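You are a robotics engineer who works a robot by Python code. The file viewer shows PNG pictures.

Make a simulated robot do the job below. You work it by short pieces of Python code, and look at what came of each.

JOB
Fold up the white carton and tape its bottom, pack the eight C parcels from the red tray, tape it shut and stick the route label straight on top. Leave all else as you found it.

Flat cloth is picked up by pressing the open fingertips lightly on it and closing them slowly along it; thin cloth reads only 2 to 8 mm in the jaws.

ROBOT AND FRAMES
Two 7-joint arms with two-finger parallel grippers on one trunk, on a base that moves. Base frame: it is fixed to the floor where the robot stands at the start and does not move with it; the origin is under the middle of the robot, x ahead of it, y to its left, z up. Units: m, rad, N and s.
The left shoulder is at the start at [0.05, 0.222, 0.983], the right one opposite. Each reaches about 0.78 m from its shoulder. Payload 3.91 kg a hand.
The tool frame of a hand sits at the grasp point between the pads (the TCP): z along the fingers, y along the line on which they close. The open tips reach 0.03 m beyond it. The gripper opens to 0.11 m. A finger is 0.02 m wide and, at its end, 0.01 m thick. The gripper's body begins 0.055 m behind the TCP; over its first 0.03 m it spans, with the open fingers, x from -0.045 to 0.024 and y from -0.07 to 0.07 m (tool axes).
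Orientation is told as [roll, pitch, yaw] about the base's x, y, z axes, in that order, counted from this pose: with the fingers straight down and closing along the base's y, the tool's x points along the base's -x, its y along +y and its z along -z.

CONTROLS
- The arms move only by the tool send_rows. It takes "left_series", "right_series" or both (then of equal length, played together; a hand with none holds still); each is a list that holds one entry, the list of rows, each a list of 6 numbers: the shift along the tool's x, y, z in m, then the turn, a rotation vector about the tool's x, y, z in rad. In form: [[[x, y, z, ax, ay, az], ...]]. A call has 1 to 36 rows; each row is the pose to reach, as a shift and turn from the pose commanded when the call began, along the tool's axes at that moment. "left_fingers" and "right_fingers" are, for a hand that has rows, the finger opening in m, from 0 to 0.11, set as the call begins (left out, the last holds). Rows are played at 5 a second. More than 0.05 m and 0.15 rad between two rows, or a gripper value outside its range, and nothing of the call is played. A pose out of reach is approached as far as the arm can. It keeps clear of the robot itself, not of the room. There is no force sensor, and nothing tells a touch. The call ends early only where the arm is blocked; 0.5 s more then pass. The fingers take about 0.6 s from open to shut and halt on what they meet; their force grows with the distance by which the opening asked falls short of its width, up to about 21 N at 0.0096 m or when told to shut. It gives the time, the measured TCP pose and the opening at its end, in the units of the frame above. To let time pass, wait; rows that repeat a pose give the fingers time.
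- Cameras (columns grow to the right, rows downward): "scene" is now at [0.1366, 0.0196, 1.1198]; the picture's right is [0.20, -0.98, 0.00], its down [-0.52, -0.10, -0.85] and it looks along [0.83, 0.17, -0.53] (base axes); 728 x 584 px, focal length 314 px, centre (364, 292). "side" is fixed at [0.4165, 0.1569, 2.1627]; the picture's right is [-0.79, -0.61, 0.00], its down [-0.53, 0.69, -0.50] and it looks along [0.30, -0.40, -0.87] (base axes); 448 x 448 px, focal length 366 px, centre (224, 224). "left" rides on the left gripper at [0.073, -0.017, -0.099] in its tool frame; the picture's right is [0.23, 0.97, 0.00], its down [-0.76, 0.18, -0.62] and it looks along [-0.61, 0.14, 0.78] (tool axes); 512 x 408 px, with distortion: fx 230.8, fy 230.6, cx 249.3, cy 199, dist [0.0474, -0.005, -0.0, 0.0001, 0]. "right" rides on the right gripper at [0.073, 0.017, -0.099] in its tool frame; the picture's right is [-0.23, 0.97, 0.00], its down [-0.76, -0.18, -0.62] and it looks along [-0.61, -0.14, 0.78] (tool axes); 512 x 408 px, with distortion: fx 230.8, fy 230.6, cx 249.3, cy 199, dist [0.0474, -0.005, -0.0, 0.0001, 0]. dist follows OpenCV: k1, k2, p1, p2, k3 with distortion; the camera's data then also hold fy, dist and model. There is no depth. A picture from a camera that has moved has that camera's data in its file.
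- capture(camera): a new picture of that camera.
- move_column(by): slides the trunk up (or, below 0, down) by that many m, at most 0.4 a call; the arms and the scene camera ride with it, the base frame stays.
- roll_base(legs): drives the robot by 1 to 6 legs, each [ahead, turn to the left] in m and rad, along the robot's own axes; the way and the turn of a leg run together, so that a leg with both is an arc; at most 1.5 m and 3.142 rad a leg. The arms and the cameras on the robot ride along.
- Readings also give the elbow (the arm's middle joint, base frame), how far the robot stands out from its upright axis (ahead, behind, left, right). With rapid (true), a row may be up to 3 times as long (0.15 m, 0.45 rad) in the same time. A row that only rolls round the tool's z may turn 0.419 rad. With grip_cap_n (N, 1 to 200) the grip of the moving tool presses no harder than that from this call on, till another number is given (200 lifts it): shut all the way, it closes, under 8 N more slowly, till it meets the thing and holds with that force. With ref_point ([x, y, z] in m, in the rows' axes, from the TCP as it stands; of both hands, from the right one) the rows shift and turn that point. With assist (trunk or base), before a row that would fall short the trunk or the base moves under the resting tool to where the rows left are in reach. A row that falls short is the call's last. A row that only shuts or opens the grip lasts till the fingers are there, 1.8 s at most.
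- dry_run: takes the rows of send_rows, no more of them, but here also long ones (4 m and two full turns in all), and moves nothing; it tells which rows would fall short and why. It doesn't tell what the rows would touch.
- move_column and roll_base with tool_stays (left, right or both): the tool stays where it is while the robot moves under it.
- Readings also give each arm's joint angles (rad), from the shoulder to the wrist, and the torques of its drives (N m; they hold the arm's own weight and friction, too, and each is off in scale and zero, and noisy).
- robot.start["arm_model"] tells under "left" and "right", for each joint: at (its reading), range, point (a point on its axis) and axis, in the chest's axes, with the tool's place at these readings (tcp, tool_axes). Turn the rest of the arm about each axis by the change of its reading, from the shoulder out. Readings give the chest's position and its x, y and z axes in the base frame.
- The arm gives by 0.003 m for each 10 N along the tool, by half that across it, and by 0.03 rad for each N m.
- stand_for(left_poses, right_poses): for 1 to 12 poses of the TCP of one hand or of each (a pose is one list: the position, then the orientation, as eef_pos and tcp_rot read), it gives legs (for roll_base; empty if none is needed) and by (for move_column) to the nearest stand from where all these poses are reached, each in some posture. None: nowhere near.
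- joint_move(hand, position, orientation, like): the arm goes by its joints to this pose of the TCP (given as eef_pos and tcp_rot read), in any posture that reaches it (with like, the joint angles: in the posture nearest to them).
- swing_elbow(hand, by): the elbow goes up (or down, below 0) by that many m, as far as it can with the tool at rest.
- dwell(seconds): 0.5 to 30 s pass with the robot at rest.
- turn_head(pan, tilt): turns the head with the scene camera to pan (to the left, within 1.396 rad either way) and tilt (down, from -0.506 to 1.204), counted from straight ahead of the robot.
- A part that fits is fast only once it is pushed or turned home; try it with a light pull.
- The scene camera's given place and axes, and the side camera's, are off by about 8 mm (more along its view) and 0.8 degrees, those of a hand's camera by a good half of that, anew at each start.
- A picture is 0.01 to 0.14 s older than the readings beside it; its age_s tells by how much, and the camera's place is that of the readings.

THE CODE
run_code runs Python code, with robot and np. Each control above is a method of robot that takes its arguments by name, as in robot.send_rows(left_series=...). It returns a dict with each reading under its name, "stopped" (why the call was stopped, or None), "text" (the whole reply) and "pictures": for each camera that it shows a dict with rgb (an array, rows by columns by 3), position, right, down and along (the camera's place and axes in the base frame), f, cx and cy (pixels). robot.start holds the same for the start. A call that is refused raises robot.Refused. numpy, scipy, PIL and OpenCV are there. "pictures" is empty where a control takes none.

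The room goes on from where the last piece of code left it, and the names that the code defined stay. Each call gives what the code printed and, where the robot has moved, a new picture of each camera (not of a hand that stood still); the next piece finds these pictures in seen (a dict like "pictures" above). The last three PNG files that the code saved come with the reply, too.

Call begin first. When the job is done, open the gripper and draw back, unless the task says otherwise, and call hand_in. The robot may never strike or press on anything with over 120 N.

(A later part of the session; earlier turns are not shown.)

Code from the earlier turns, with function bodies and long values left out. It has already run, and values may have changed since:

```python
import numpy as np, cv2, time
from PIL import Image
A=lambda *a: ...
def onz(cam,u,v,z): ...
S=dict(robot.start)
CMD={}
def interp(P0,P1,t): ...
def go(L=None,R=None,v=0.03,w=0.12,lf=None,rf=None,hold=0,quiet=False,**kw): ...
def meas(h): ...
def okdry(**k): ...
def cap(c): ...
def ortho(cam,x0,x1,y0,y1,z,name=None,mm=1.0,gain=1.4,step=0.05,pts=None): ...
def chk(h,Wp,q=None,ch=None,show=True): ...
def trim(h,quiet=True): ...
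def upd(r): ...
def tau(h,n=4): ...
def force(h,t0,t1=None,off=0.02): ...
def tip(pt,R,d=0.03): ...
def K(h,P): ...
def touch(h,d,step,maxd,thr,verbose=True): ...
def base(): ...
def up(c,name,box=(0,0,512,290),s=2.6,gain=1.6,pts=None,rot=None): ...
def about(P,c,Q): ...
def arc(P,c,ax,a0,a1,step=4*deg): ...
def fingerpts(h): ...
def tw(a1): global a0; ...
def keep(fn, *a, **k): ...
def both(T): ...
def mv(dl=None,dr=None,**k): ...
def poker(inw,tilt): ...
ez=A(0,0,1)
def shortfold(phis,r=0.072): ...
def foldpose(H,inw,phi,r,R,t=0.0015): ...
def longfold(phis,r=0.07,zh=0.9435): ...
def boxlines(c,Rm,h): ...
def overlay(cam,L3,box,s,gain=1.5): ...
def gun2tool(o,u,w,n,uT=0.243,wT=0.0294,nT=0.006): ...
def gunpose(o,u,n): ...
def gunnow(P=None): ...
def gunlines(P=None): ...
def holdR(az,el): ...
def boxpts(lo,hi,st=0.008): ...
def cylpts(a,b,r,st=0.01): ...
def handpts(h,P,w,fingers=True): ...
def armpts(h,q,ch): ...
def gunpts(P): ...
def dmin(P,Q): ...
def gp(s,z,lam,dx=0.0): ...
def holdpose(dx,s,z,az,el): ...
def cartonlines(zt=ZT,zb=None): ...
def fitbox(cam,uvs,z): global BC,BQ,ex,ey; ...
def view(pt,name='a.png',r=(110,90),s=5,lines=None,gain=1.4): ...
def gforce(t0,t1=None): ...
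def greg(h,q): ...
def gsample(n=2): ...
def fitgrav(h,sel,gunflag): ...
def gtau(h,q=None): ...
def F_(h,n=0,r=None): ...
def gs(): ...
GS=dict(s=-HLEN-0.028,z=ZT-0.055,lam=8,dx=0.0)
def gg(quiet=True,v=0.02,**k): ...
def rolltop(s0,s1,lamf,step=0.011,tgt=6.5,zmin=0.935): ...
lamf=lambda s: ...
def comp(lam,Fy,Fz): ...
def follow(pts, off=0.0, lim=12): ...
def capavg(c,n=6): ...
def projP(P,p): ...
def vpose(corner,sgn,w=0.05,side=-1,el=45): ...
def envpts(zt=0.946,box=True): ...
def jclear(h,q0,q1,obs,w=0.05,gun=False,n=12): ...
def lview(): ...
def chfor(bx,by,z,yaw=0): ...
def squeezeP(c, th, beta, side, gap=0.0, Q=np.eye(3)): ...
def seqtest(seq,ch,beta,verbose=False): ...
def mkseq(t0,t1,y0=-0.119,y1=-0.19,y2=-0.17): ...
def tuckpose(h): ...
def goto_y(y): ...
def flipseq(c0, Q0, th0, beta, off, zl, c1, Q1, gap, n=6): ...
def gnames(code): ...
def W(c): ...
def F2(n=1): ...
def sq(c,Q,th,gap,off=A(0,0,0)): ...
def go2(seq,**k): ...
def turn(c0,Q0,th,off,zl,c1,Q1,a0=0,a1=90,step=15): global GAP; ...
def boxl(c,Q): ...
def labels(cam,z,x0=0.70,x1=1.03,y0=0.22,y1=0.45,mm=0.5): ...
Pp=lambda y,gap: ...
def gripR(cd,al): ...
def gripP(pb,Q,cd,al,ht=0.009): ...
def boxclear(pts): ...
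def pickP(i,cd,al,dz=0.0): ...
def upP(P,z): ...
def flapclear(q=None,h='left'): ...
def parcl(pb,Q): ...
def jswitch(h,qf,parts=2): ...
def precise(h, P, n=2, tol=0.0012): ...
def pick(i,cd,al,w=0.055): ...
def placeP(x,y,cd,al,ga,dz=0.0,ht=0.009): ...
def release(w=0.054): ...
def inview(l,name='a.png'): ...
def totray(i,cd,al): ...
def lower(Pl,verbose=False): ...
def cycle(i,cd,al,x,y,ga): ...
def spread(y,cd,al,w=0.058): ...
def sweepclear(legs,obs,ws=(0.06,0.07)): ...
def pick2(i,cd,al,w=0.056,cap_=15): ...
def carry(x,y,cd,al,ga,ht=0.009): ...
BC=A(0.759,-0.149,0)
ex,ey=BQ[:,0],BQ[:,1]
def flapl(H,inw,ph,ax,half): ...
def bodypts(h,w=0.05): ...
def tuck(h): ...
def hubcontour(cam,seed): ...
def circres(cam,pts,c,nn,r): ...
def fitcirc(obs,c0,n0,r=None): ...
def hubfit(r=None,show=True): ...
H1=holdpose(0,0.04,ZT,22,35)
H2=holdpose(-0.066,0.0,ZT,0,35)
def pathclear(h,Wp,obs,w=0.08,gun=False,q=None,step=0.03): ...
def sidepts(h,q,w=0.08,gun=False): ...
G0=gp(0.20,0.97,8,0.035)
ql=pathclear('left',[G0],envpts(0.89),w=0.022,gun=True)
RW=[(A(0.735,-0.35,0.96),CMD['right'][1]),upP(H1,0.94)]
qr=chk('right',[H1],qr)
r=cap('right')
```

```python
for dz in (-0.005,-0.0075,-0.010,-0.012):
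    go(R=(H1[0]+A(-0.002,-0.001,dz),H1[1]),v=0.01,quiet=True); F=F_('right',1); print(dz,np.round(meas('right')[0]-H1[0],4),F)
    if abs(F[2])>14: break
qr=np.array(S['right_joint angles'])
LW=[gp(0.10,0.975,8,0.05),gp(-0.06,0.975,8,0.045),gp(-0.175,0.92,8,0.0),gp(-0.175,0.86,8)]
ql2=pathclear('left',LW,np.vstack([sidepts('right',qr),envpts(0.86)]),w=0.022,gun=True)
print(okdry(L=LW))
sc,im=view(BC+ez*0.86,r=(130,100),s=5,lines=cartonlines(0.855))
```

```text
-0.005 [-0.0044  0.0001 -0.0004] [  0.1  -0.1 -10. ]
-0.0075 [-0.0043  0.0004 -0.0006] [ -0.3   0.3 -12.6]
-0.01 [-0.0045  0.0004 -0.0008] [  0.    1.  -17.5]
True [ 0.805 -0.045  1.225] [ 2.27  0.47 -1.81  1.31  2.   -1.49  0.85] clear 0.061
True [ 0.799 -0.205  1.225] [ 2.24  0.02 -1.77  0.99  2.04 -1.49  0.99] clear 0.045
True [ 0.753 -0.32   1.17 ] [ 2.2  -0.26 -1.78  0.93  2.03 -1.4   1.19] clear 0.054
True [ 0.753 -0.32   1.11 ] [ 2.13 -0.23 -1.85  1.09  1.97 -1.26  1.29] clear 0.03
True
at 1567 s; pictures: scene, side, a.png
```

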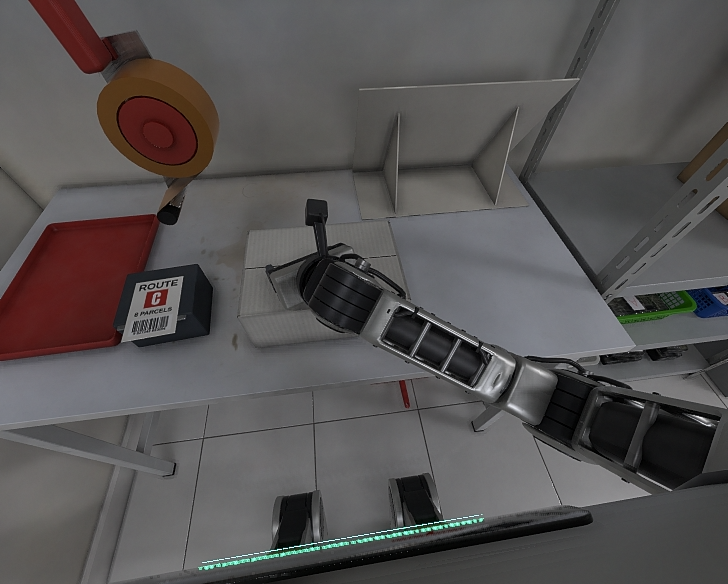

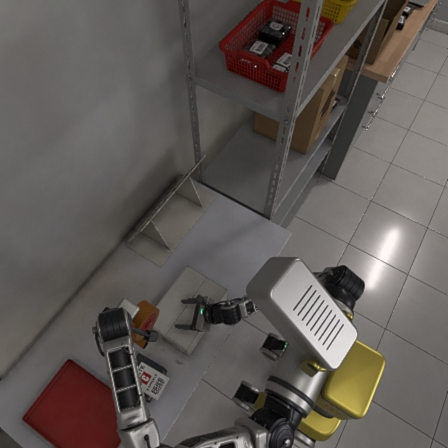

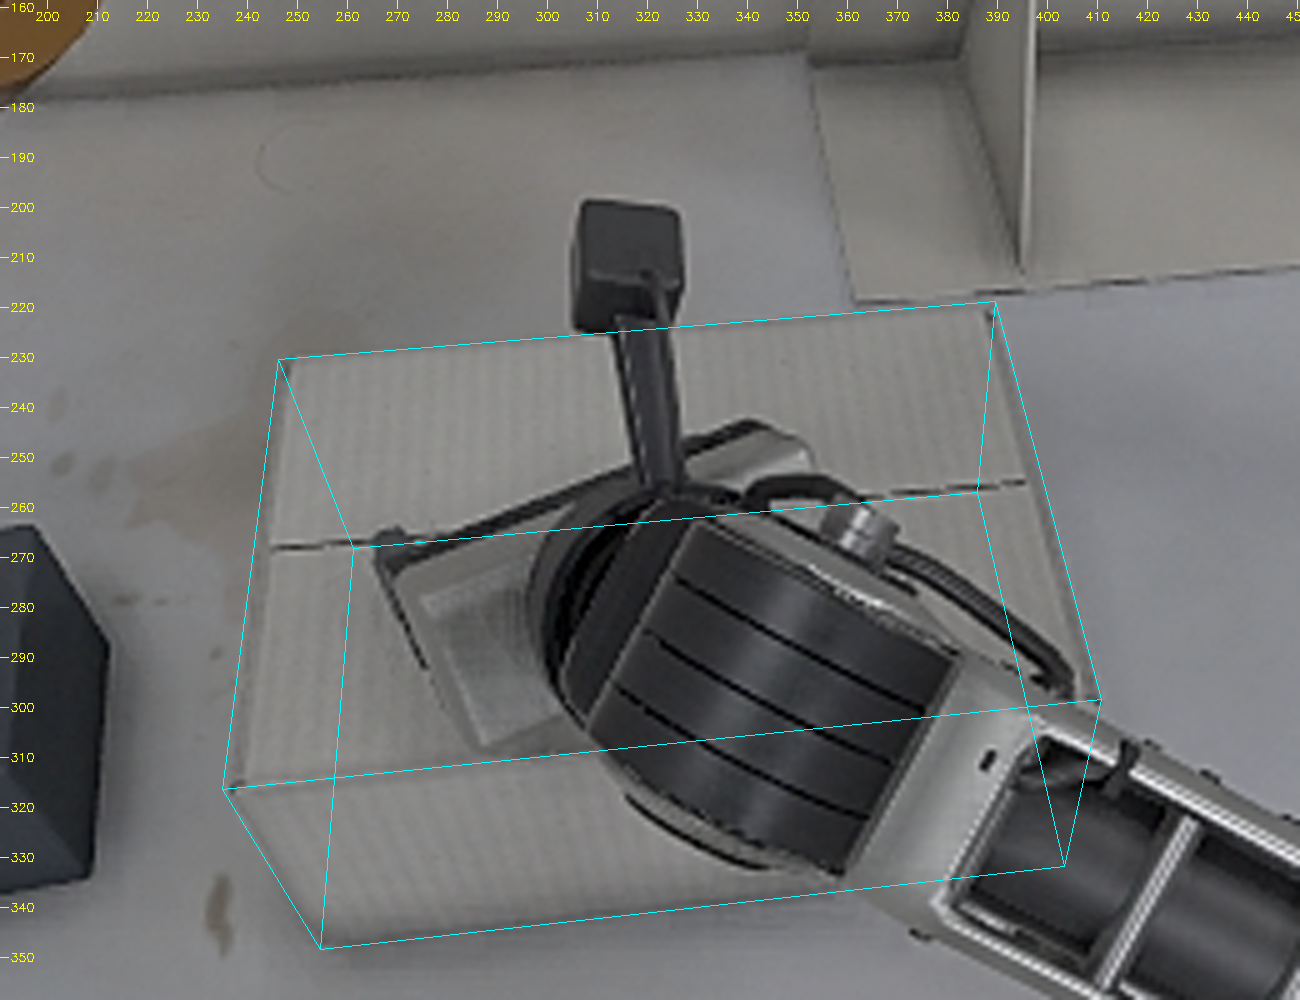

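```python
go(L=LW,v=0.025,w=0.1)
GS.update(s=-0.175,z=0.86,lam=8,dx=0.0)
gg(s=-0.168,z=0.803,v=0.012)
print(gs(),F2())
sc,im=view(BC+ez*0.85-ey*0.15,r=(70,70),s=8,lines=cartonlines(0.855)+gunlines())
sc,im=view(BC+ez*0.85-ey*0.15,name='b.png',r=(70,70),s=8)
r=cap('right'); Image.fromarray(r['rgb']).resize((1024,816),Image.LANCZOS).save('c.png')
```

```text
L p=[ 0.754  -0.3201  1.1072] z=[ 0.32 -0.14 -0.94] y=[ 0.01  0.99 -0.14] w=0.0219 err=[ 0.8 -0.1 -2.7] 0.003 q=[ 2.12 -0.23 -1.84  1.09  1.96 -1.27  1.29] el=[ 0.58 -0.03  1.29]
[-0.0002 -0.1686  0.8018] (array([-0.1,  0.1,  0.3]), array([  0.8,   1. , -17.4]))
at 1574 s; pictures: scene, left, side, a.png, b.png, c.png
```

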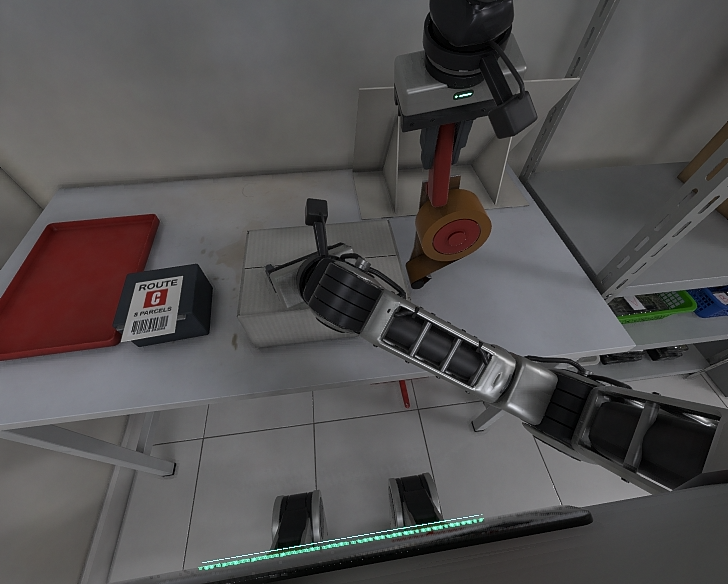

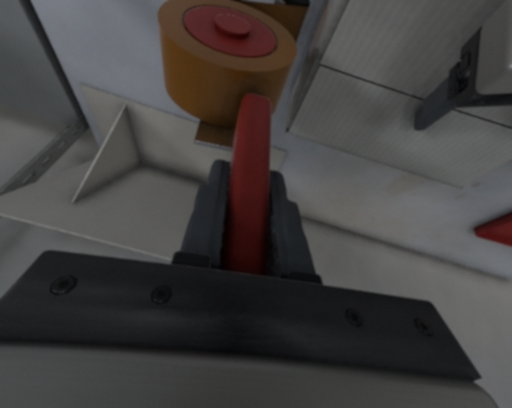

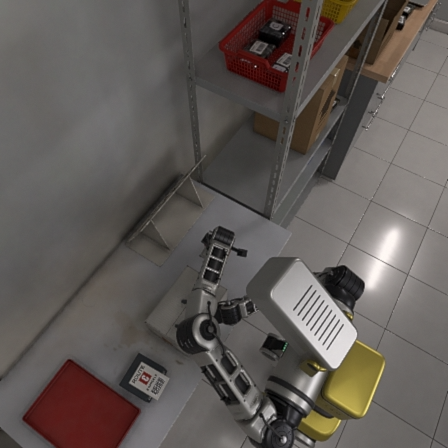

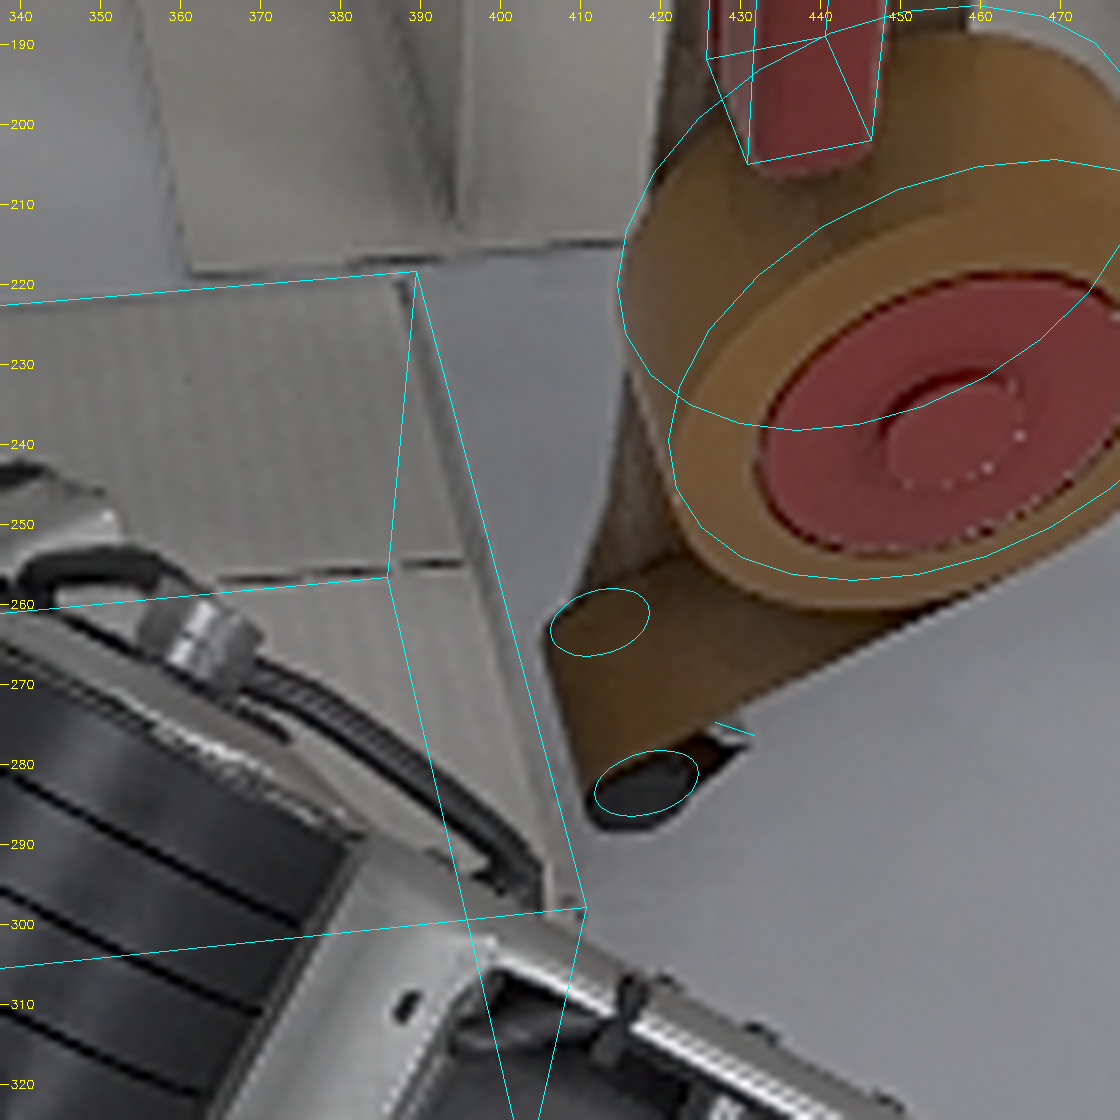

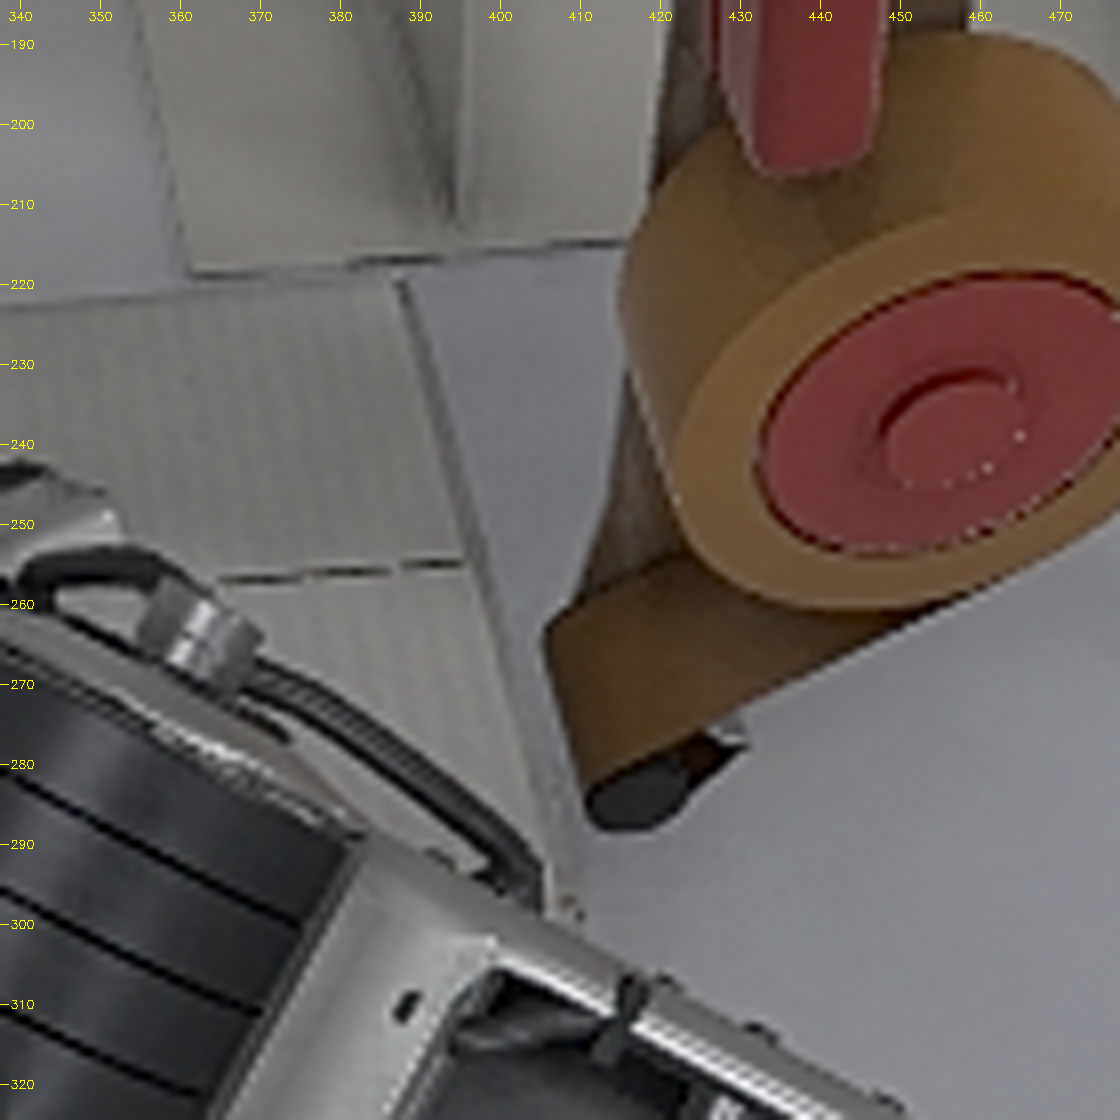

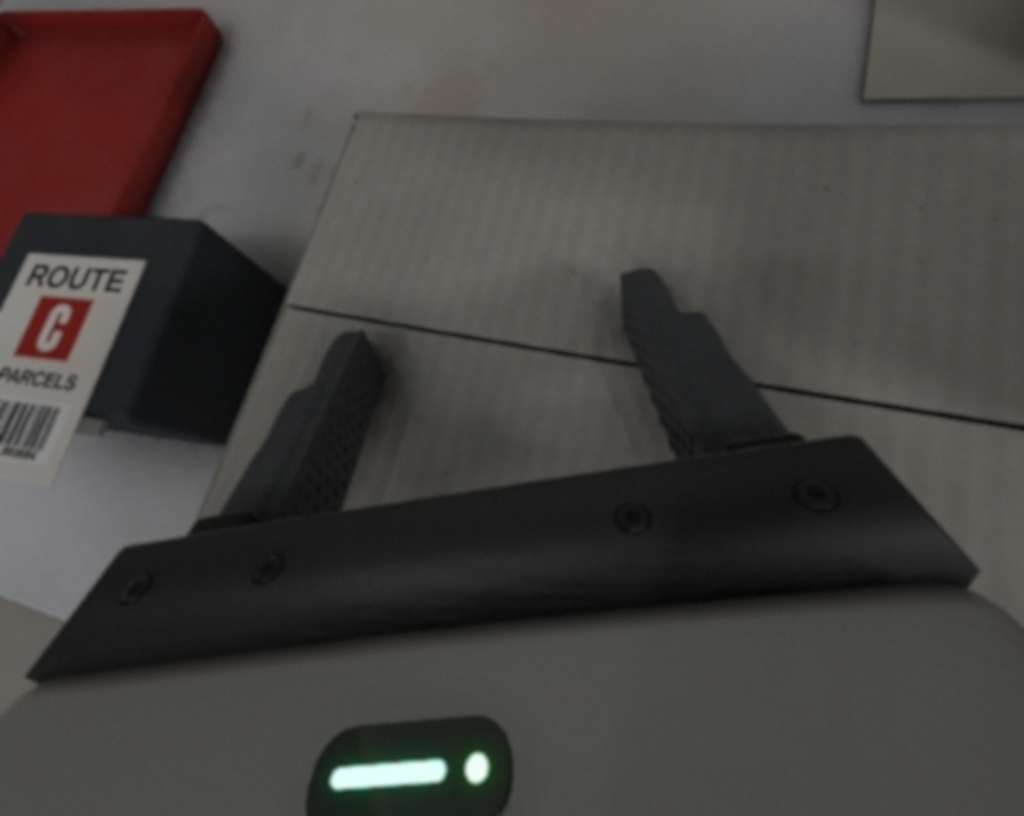

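```python
sc=cap('scene')
for uv in [(395.5,254.8),(245,268.2)]:
    p=onz(sc,*uv,0.855)-BC; print('seam',round(p@ex,4),round(p@ey,4))
p=onz(sc,417,284,0.8018)-BC; print('roller near face',p@ex,p@ey)
GS['dx']=0.0015
for s in (-0.153,-0.148,-0.145,-0.1425,-0.1405,-0.139,-0.138,-0.137,-0.136,-0.135):
    gg(s=s,v=0.005); F=F_('left',2); print(s,gs(),F,F_('right'))
    if abs(F[1])>4.35: break
sc,im=view(BC+ez*0.85-ey*0.15,r=(70,70),s=8,lines=cartonlines(0.855)+gunlines())
```

```text
seam -0.0006 -0.1261
seam 0.0 0.126
roller near face -0.027728639678711954 -0.1652886102766612
-0.153 [ 0.0003 -0.1519  0.8019] [-0.  -0.  -0.1] [  0.5   0.9 -17. ]
-0.148 [ 0.0004 -0.148   0.802 ] [-0.1 -0.  -0.2] [  0.6   0.8 -17.2]
-0.145 [ 0.003  -0.1471  0.8031] [ 0.1  1.3 -0.3] [  0.5   0.8 -17.2]
-0.1425 [ 0.0015 -0.1473  0.8031] [-0.   2.6 -0.1] [  0.5   0.9 -17.3]
-0.1405 [ 0.0013 -0.1458  0.8031] [ 0.   3.1 -0.2] [  0.9   0.9 -17.3]
-0.139 [ 0.0018 -0.1463  0.8027] [0.  3.4 0.1] [  0.7   0.8 -17.4]
-0.138 [ 0.0016 -0.1463  0.8019] [-0.   3.8 -0. ] [  0.6   0.7 -17.2]
-0.137 [ 0.0021 -0.1465  0.8031] [-0.1  4.2  0.3] [  0.6   0.8 -17.4]
-0.136 [ 0.0023 -0.1464  0.8037] [ 0.1  4.4 -0.2] [  0.4   0.5 -17.1]
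at 1588 s; pictures: scene, left, side, a.png
```

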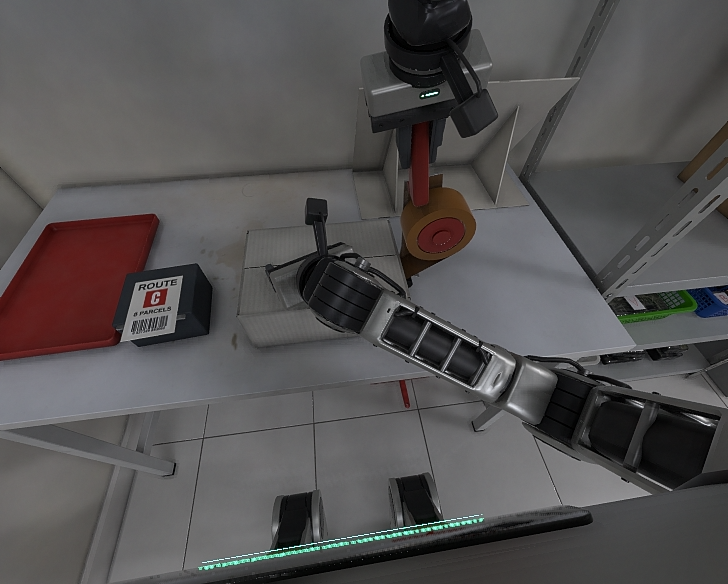

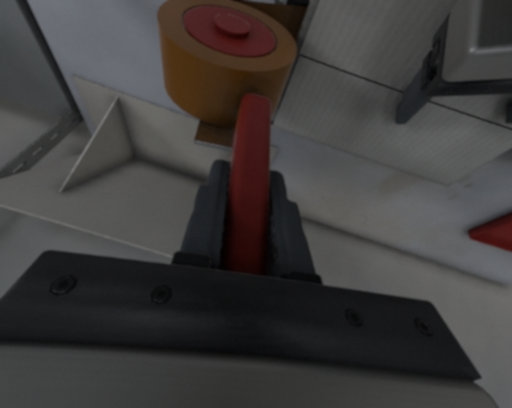

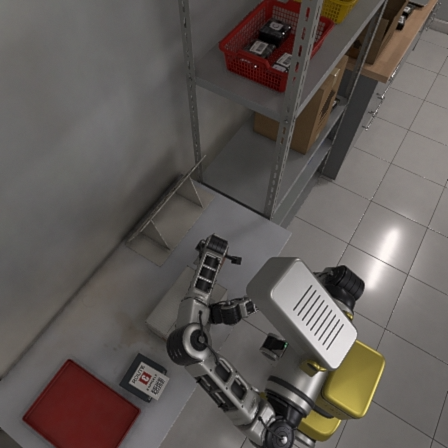

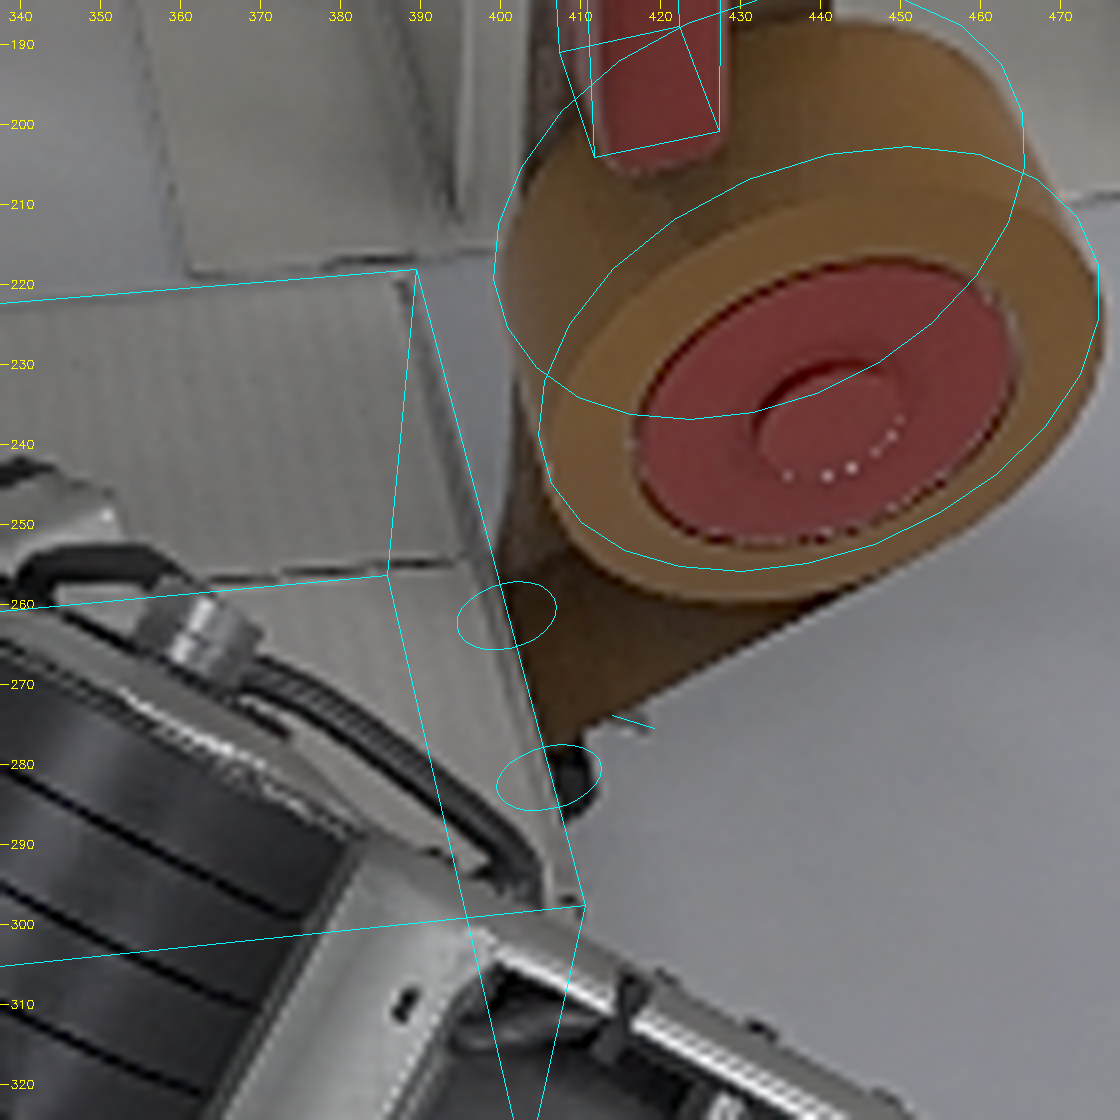

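```python
gg(s=-0.1352,v=0.005); print(gs(),F_('left',2))
for z in (0.809,0.816,0.824,0.832,0.840,0.847):
    gg(z=z,v=0.004); F=F_('left',2); print(z,round(GS['s'],4),gs(),F,F_('right'))
    GS['s']+=float(np.clip((4.65-F[1])*0.0015,-0.001,0.0008))
sc,im=view(BC+ez*0.85-ey*0.15,r=(70,70),s=8,lines=cartonlines(0.855)+gunlines())
Image.fromarray(lview()).save('b.png')
```

```text
[ 0.0023 -0.1464  0.8037] [-0.   4.5 -0.2]
0.809 -0.1352 [ 0.0007 -0.1461  0.8086] [-0.   5.   0.9] [  0.5   0.7 -17.2]
0.816 -0.1357 [ 0.0014 -0.1465  0.8148] [-0.3  4.4  1. ] [  0.4   0.6 -17.2]
0.824 -0.1353 [ 0.0015 -0.1459  0.8229] [0.  4.7 0.6] [  0.6   0.6 -17.2]
0.832 -0.1354 [ 0.0023 -0.146   0.8312] [0.  4.6 0.4] [  0.8   0.8 -17.5]
0.84 -0.1353 [ 0.0018 -0.1467  0.8396] [ 0.   4.3 -0.3] [  0.2   0.6 -16.9]
0.847 -0.1348 [ 0.0008 -0.1467  0.8454] [0.  4.8 0.2] [  0.4   0.6 -17.1]
at 1601 s; pictures: scene, left, side, a.png, b.png
```

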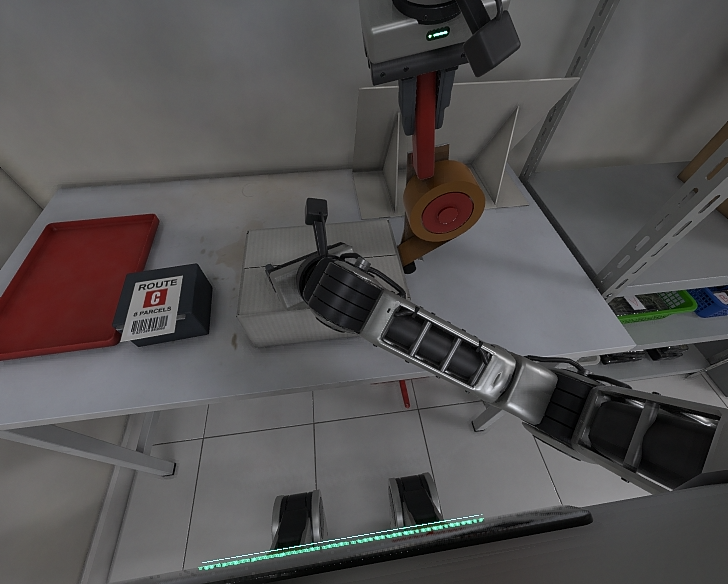

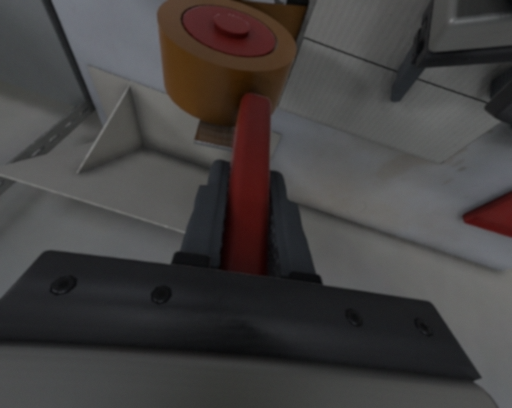

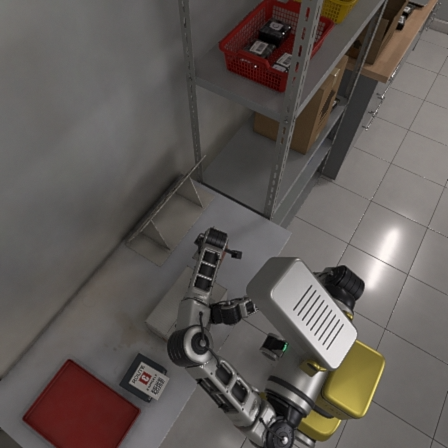

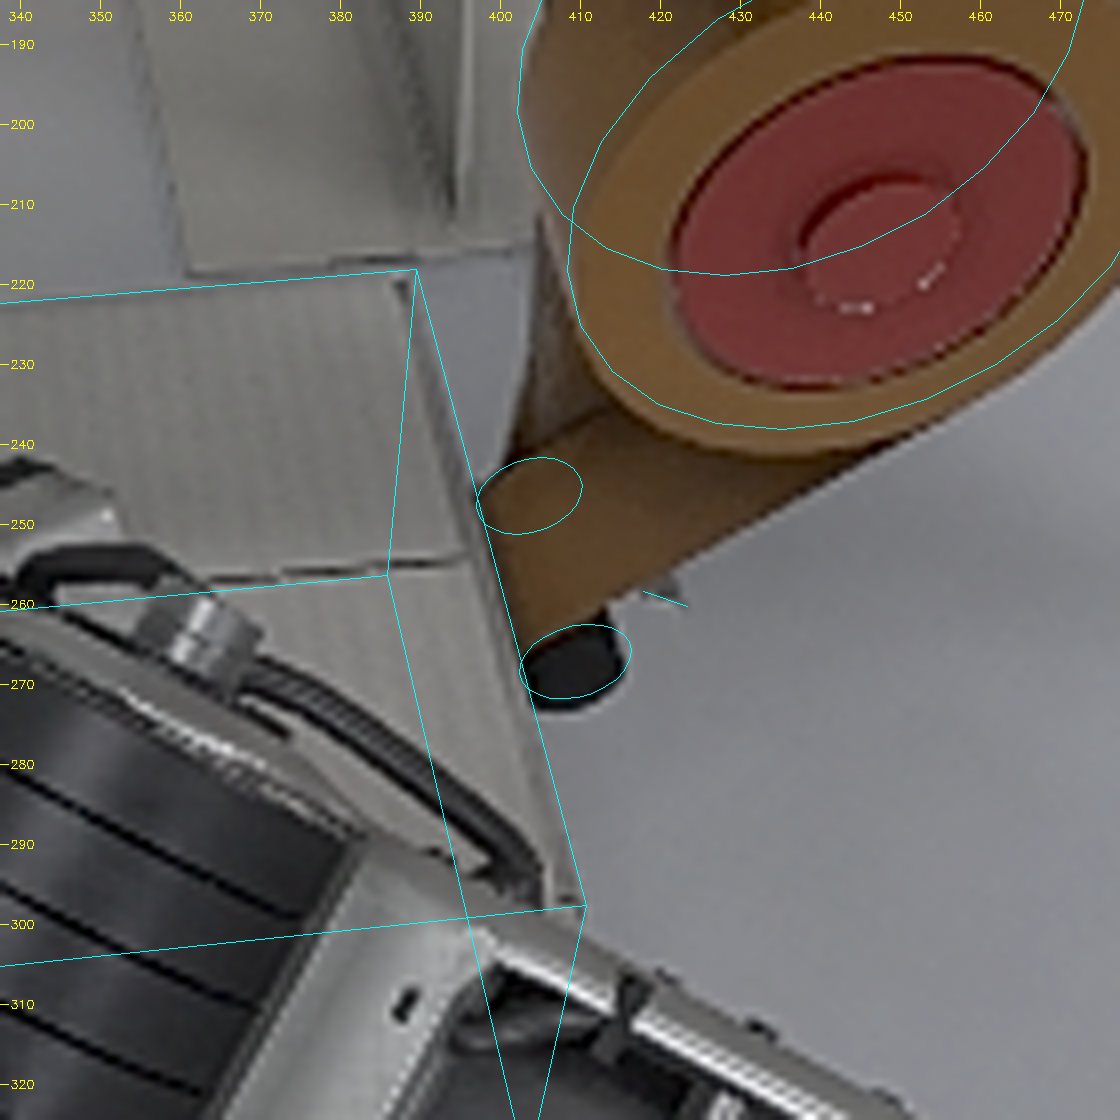

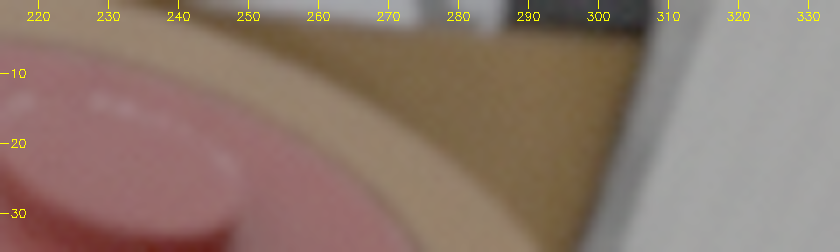

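```python
gg(z=0.852,s=-0.135,v=0.004); print(gs(),F_('left',1))
gg(z=0.856,s=-0.143,v=0.004); print(gs(),F_('left',1))
gg(z=0.865,s=-0.144,v=0.004); print(gs(),F_('left',1))
gg(z=0.873,s=-0.138,v=0.004); print(gs(),F_('left',1))
gg(z=0.874,s=-0.121,v=0.004); print(gs(),F_('left',1),F_('right'))
for z in (0.870,0.867,0.8655,0.864,0.863,0.862,0.861):
    gg(z=z,v=0.004); F=F_('left',1); print(z,gs(),F,F_('right'))
    if F[2]<-6: break
sc,im=view(BC+ez*0.85-ey*0.12,r=(70,70),s=8,lines=cartonlines(0.855)+gunlines())
```

```text
[ 0.0015 -0.1467  0.852 ] [0.  4.6 0.4]
[ 0.0029 -0.1455  0.8549] [ 0.   2.  -0.4]
[ 0.0017 -0.1408  0.8649] [-0.2 -0.1  0.7]
[ 0.002  -0.1386  0.8717] [ 0.1 -0.1 -0.4]
[ 0.0021 -0.1199  0.8725] [-0.1 -0.  -0.2] [  0.3   0.9 -17.2]
0.87 [ 0.0023 -0.1212  0.8711] [-0.1 -0.  -1. ] [  0.4   0.9 -17.2]
0.867 [ 0.0021 -0.1205  0.8695] [-0.  -0.2 -7.6] [ -0.    0.8 -17. ]
at 1610 s; pictures: scene, left, side, a.png
```

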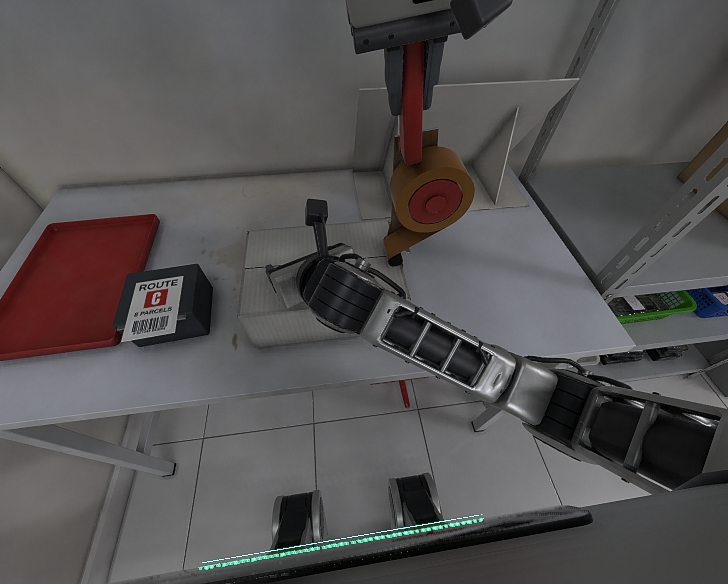

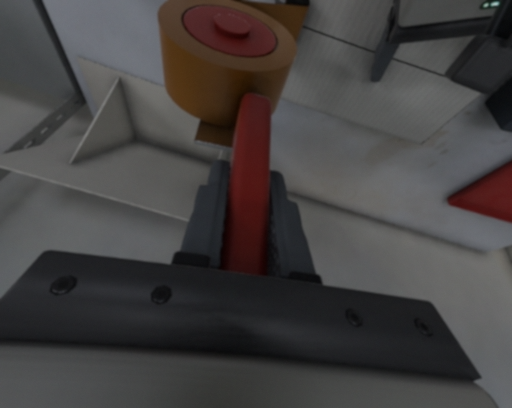

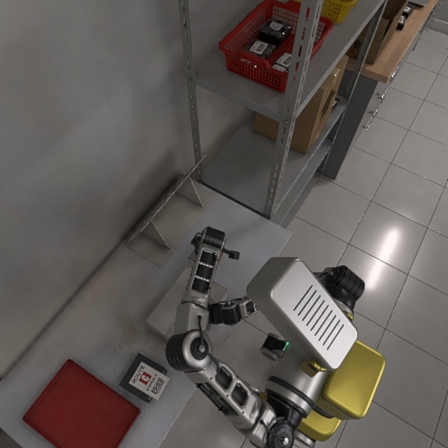

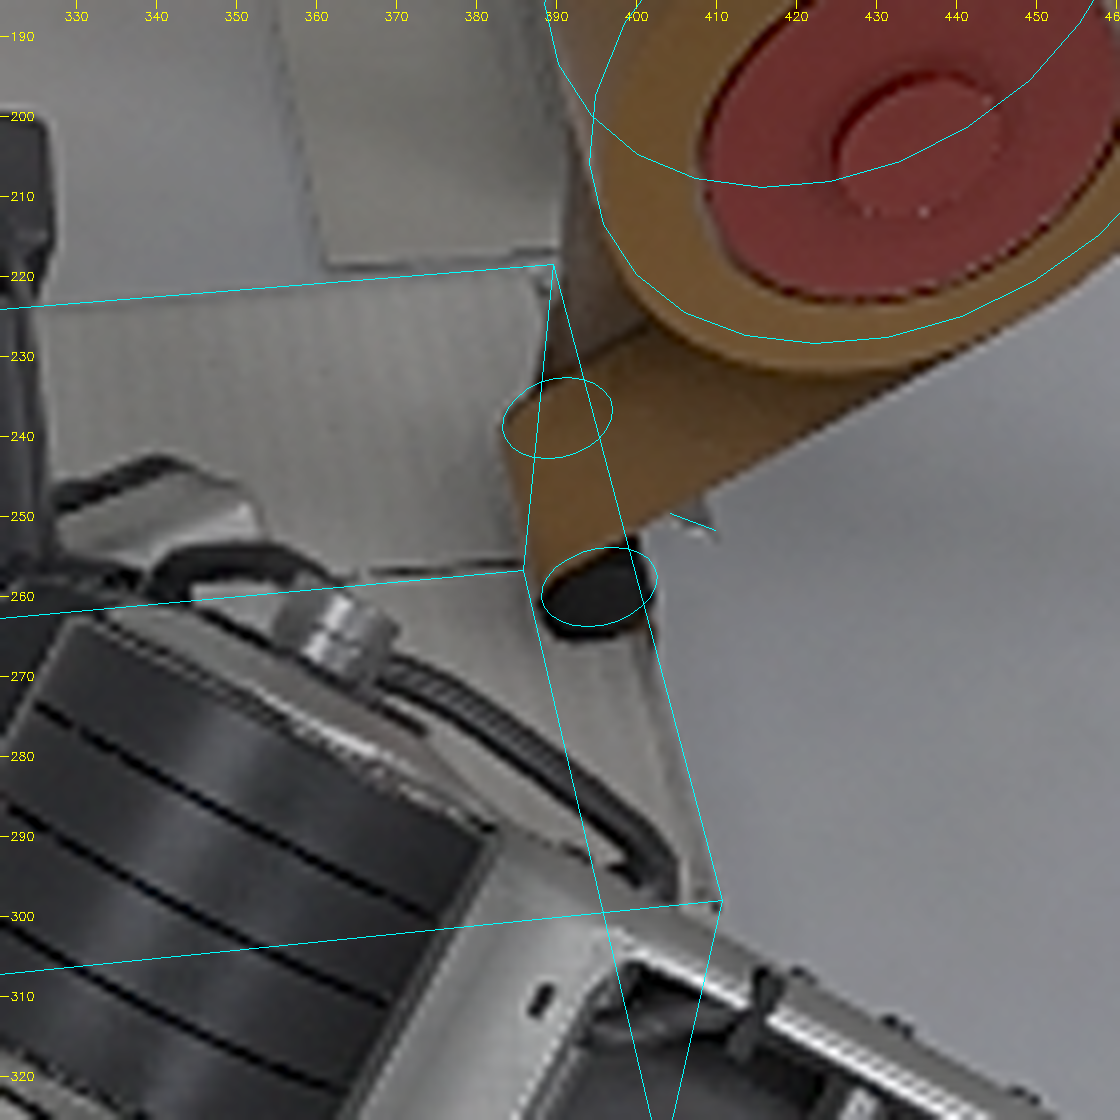

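```python
ok=rolltop(-0.121,-0.082,lambda s:8,step=0.008,tgt=7,zmin=0.858)
sc,im=view(BC+ez*0.85-ey*0.10,r=(70,70),s=8,lines=[])
r=cap('right'); Image.fromarray(r['rgb']).resize((1024,816),Image.LANCZOS).save('c.png')
```

```text
-0.1132 8 0.867 [ 0.0012 -0.1169  0.8695] [ 0.   0.8 -7.7] [  0.4   0.9 -17. ] True
-0.1054 8 0.8672 [ 0.0012 -0.1081  0.8688] [ 0.   0.9 -7.3] [  0.5   0.8 -16.8] True
-0.0976 8 0.8673 [ 0.0013 -0.0994  0.8694] [ 0.1  0.9 -7.7] [  0.5   0.8 -16.8] True
-0.0898 8 0.8675 [ 0.002  -0.093   0.8704] [ 0.   0.9 -7.3] [  0.1   0.5 -16.5] True
-0.082 8 0.8676 [ 0.0013 -0.0856  0.8699] [ 0.1  0.9 -8.1] [  0.5   0.7 -16.8] True
at 1616 s; pictures: scene, left, side, a.png, c.png
```

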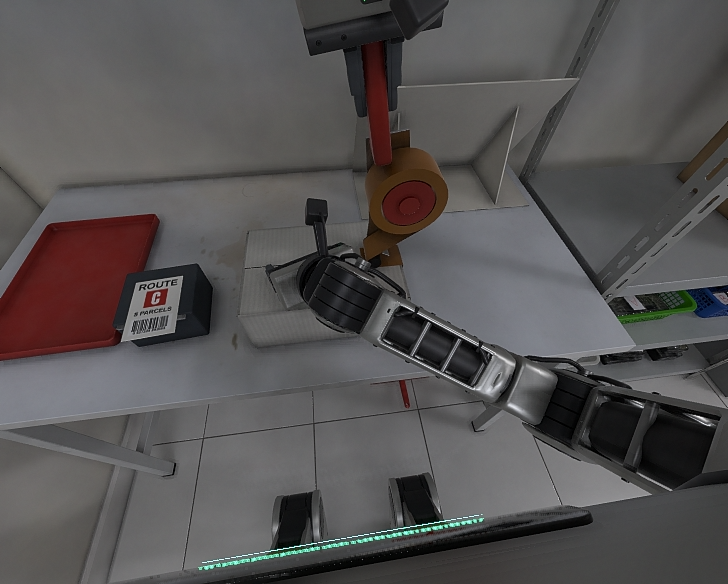

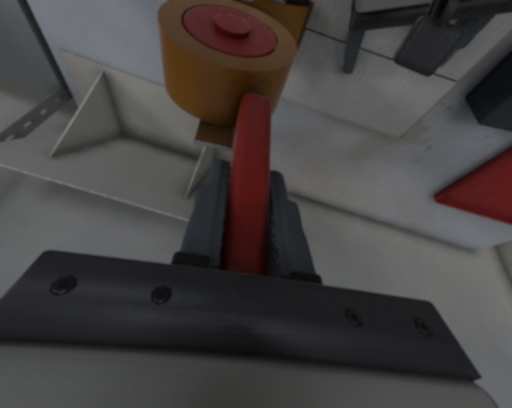

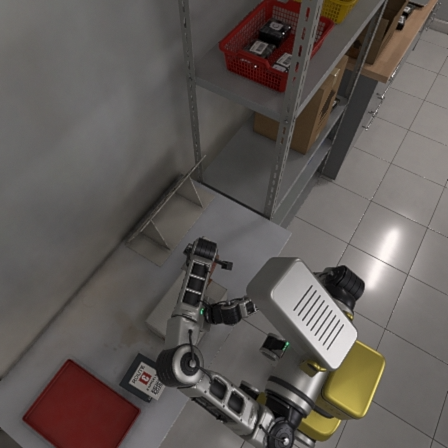

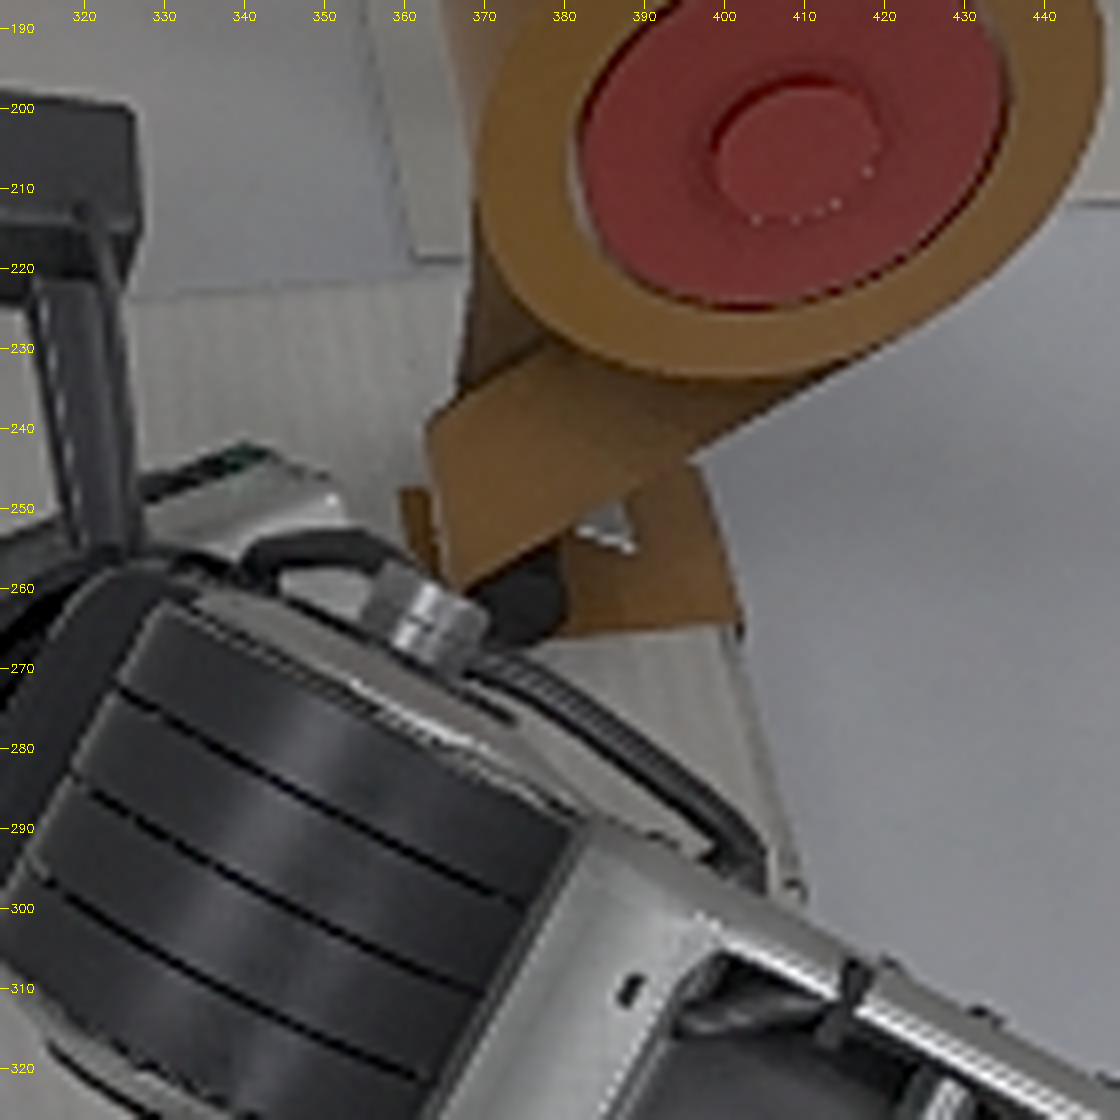

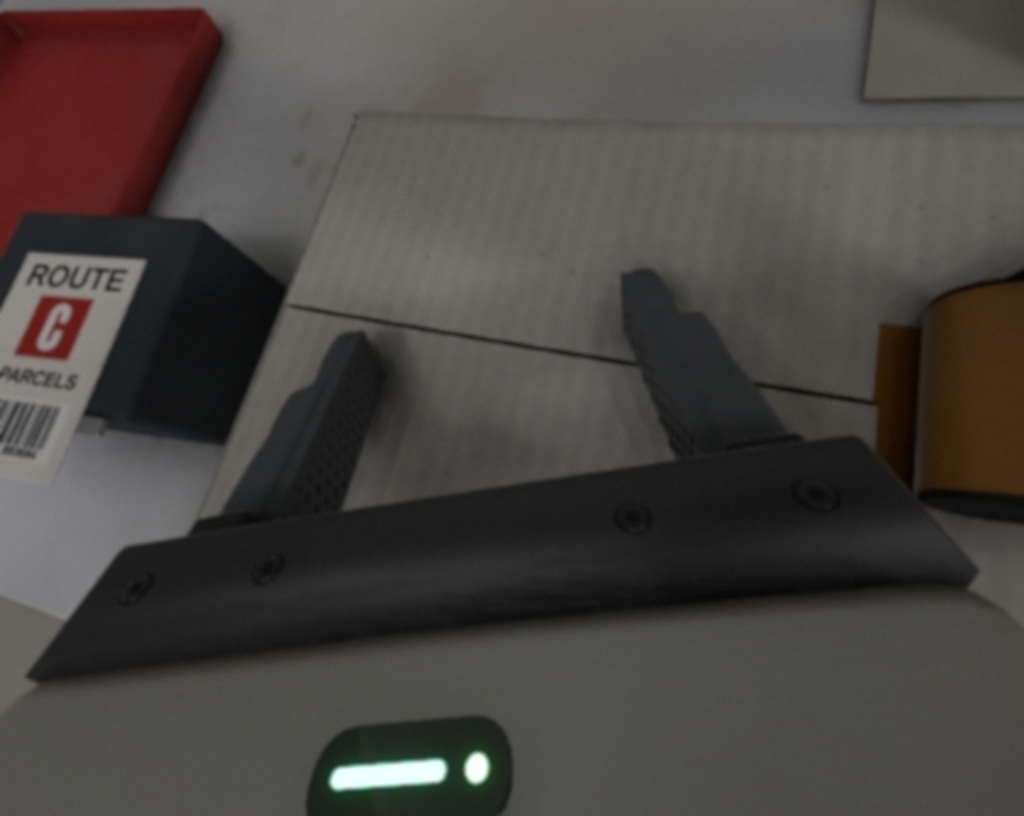

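```python
RW=[upP(H1,0.888),(A(0.70,-0.125,0.895),interp(H1,H2,0.5)[1]),upP(H2,0.893)]
qr=pathclear('right',RW+[H2],sidepts('left',np.array(S['left_joint angles']),0.022,True))
if okdry(R=RW):
    go(R=RW[0],v=0.006,quiet=True); print(F2())
    go(R=RW[1:],v=0.012,w=0.06); print(F2())
    for dz in (0.003,-0.002,-0.005,-0.007,-0.009,-0.011):
        go(R=(H2[0]+A(0,0,dz),H2[1]),v=0.006,quiet=True); F=F_('right',1); print(dz,np.round(meas('right')[0]-H2[0],4),F,F_('left'))
        if abs(F[2])>15: break
sc,im=view(BC+ez*0.86,r=(130,100),s=5,lines=cartonlines(0.855))
```

```text
True [ 0.742 -0.116  0.888] [ 0.46  0.14 -0.97  1.91 -0.12 -1.28 -2.44] clear 0.03
True [ 0.7   -0.125  0.895] [ 0.37  0.08 -1.03  2.01 -0.37 -1.5  -2.31] clear 0.049
True [ 0.674 -0.148  0.893] [ 0.29  0.05 -1.07  2.06 -0.56 -1.65 -2.21] clear 0.04
True [ 0.674 -0.148  0.88 ] [ 0.28  0.07 -1.08  2.04 -0.56 -1.61 -2.18] clear 0.038
(array([ 0.5,  0.8, -9.1]), array([-0.2,  0. ,  0.2]))
R p=[ 0.6727 -0.1484  0.8921] z=[ 0.82 -0.   -0.57] y=[-0. -1. -0.] w=0.0800 err=[-1.4 -0.  -0.9] 0.004 q=[ 0.28  0.06 -1.08  2.07 -0.56 -1.64 -2.21] el=[ 0.43 -0.39  0.87]
(array([ 0.4,  0.7, -9.5]), array([-0.2, -0. ,  0.3]))
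0.003 [-0.0005 -0.0005 -0.0001] [-0.8 -0.1  0.8] [ 0.5  0.8 -9. ]
-0.002 [-0.0004  0.0007  0.    ] [-0.2  0.5 -6.2] [ 0.3  0.7 -9. ]
-0.005 [-0.0005  0.0005 -0.0003] [  0.2   0.6 -11.6] [ 0.2  0.7 -8.6]
-0.007 [-0.001   0.0015 -0.0015] [  0.1   0.5 -14.7] [ 0.1  0.8 -7.9]
-0.009 [-0.0011  0.0016 -0.0016] [  1.    0.8 -18.3] [ 0.1  0.8 -7.7]
at 1625 s; pictures: scene, right, side, a.png
```

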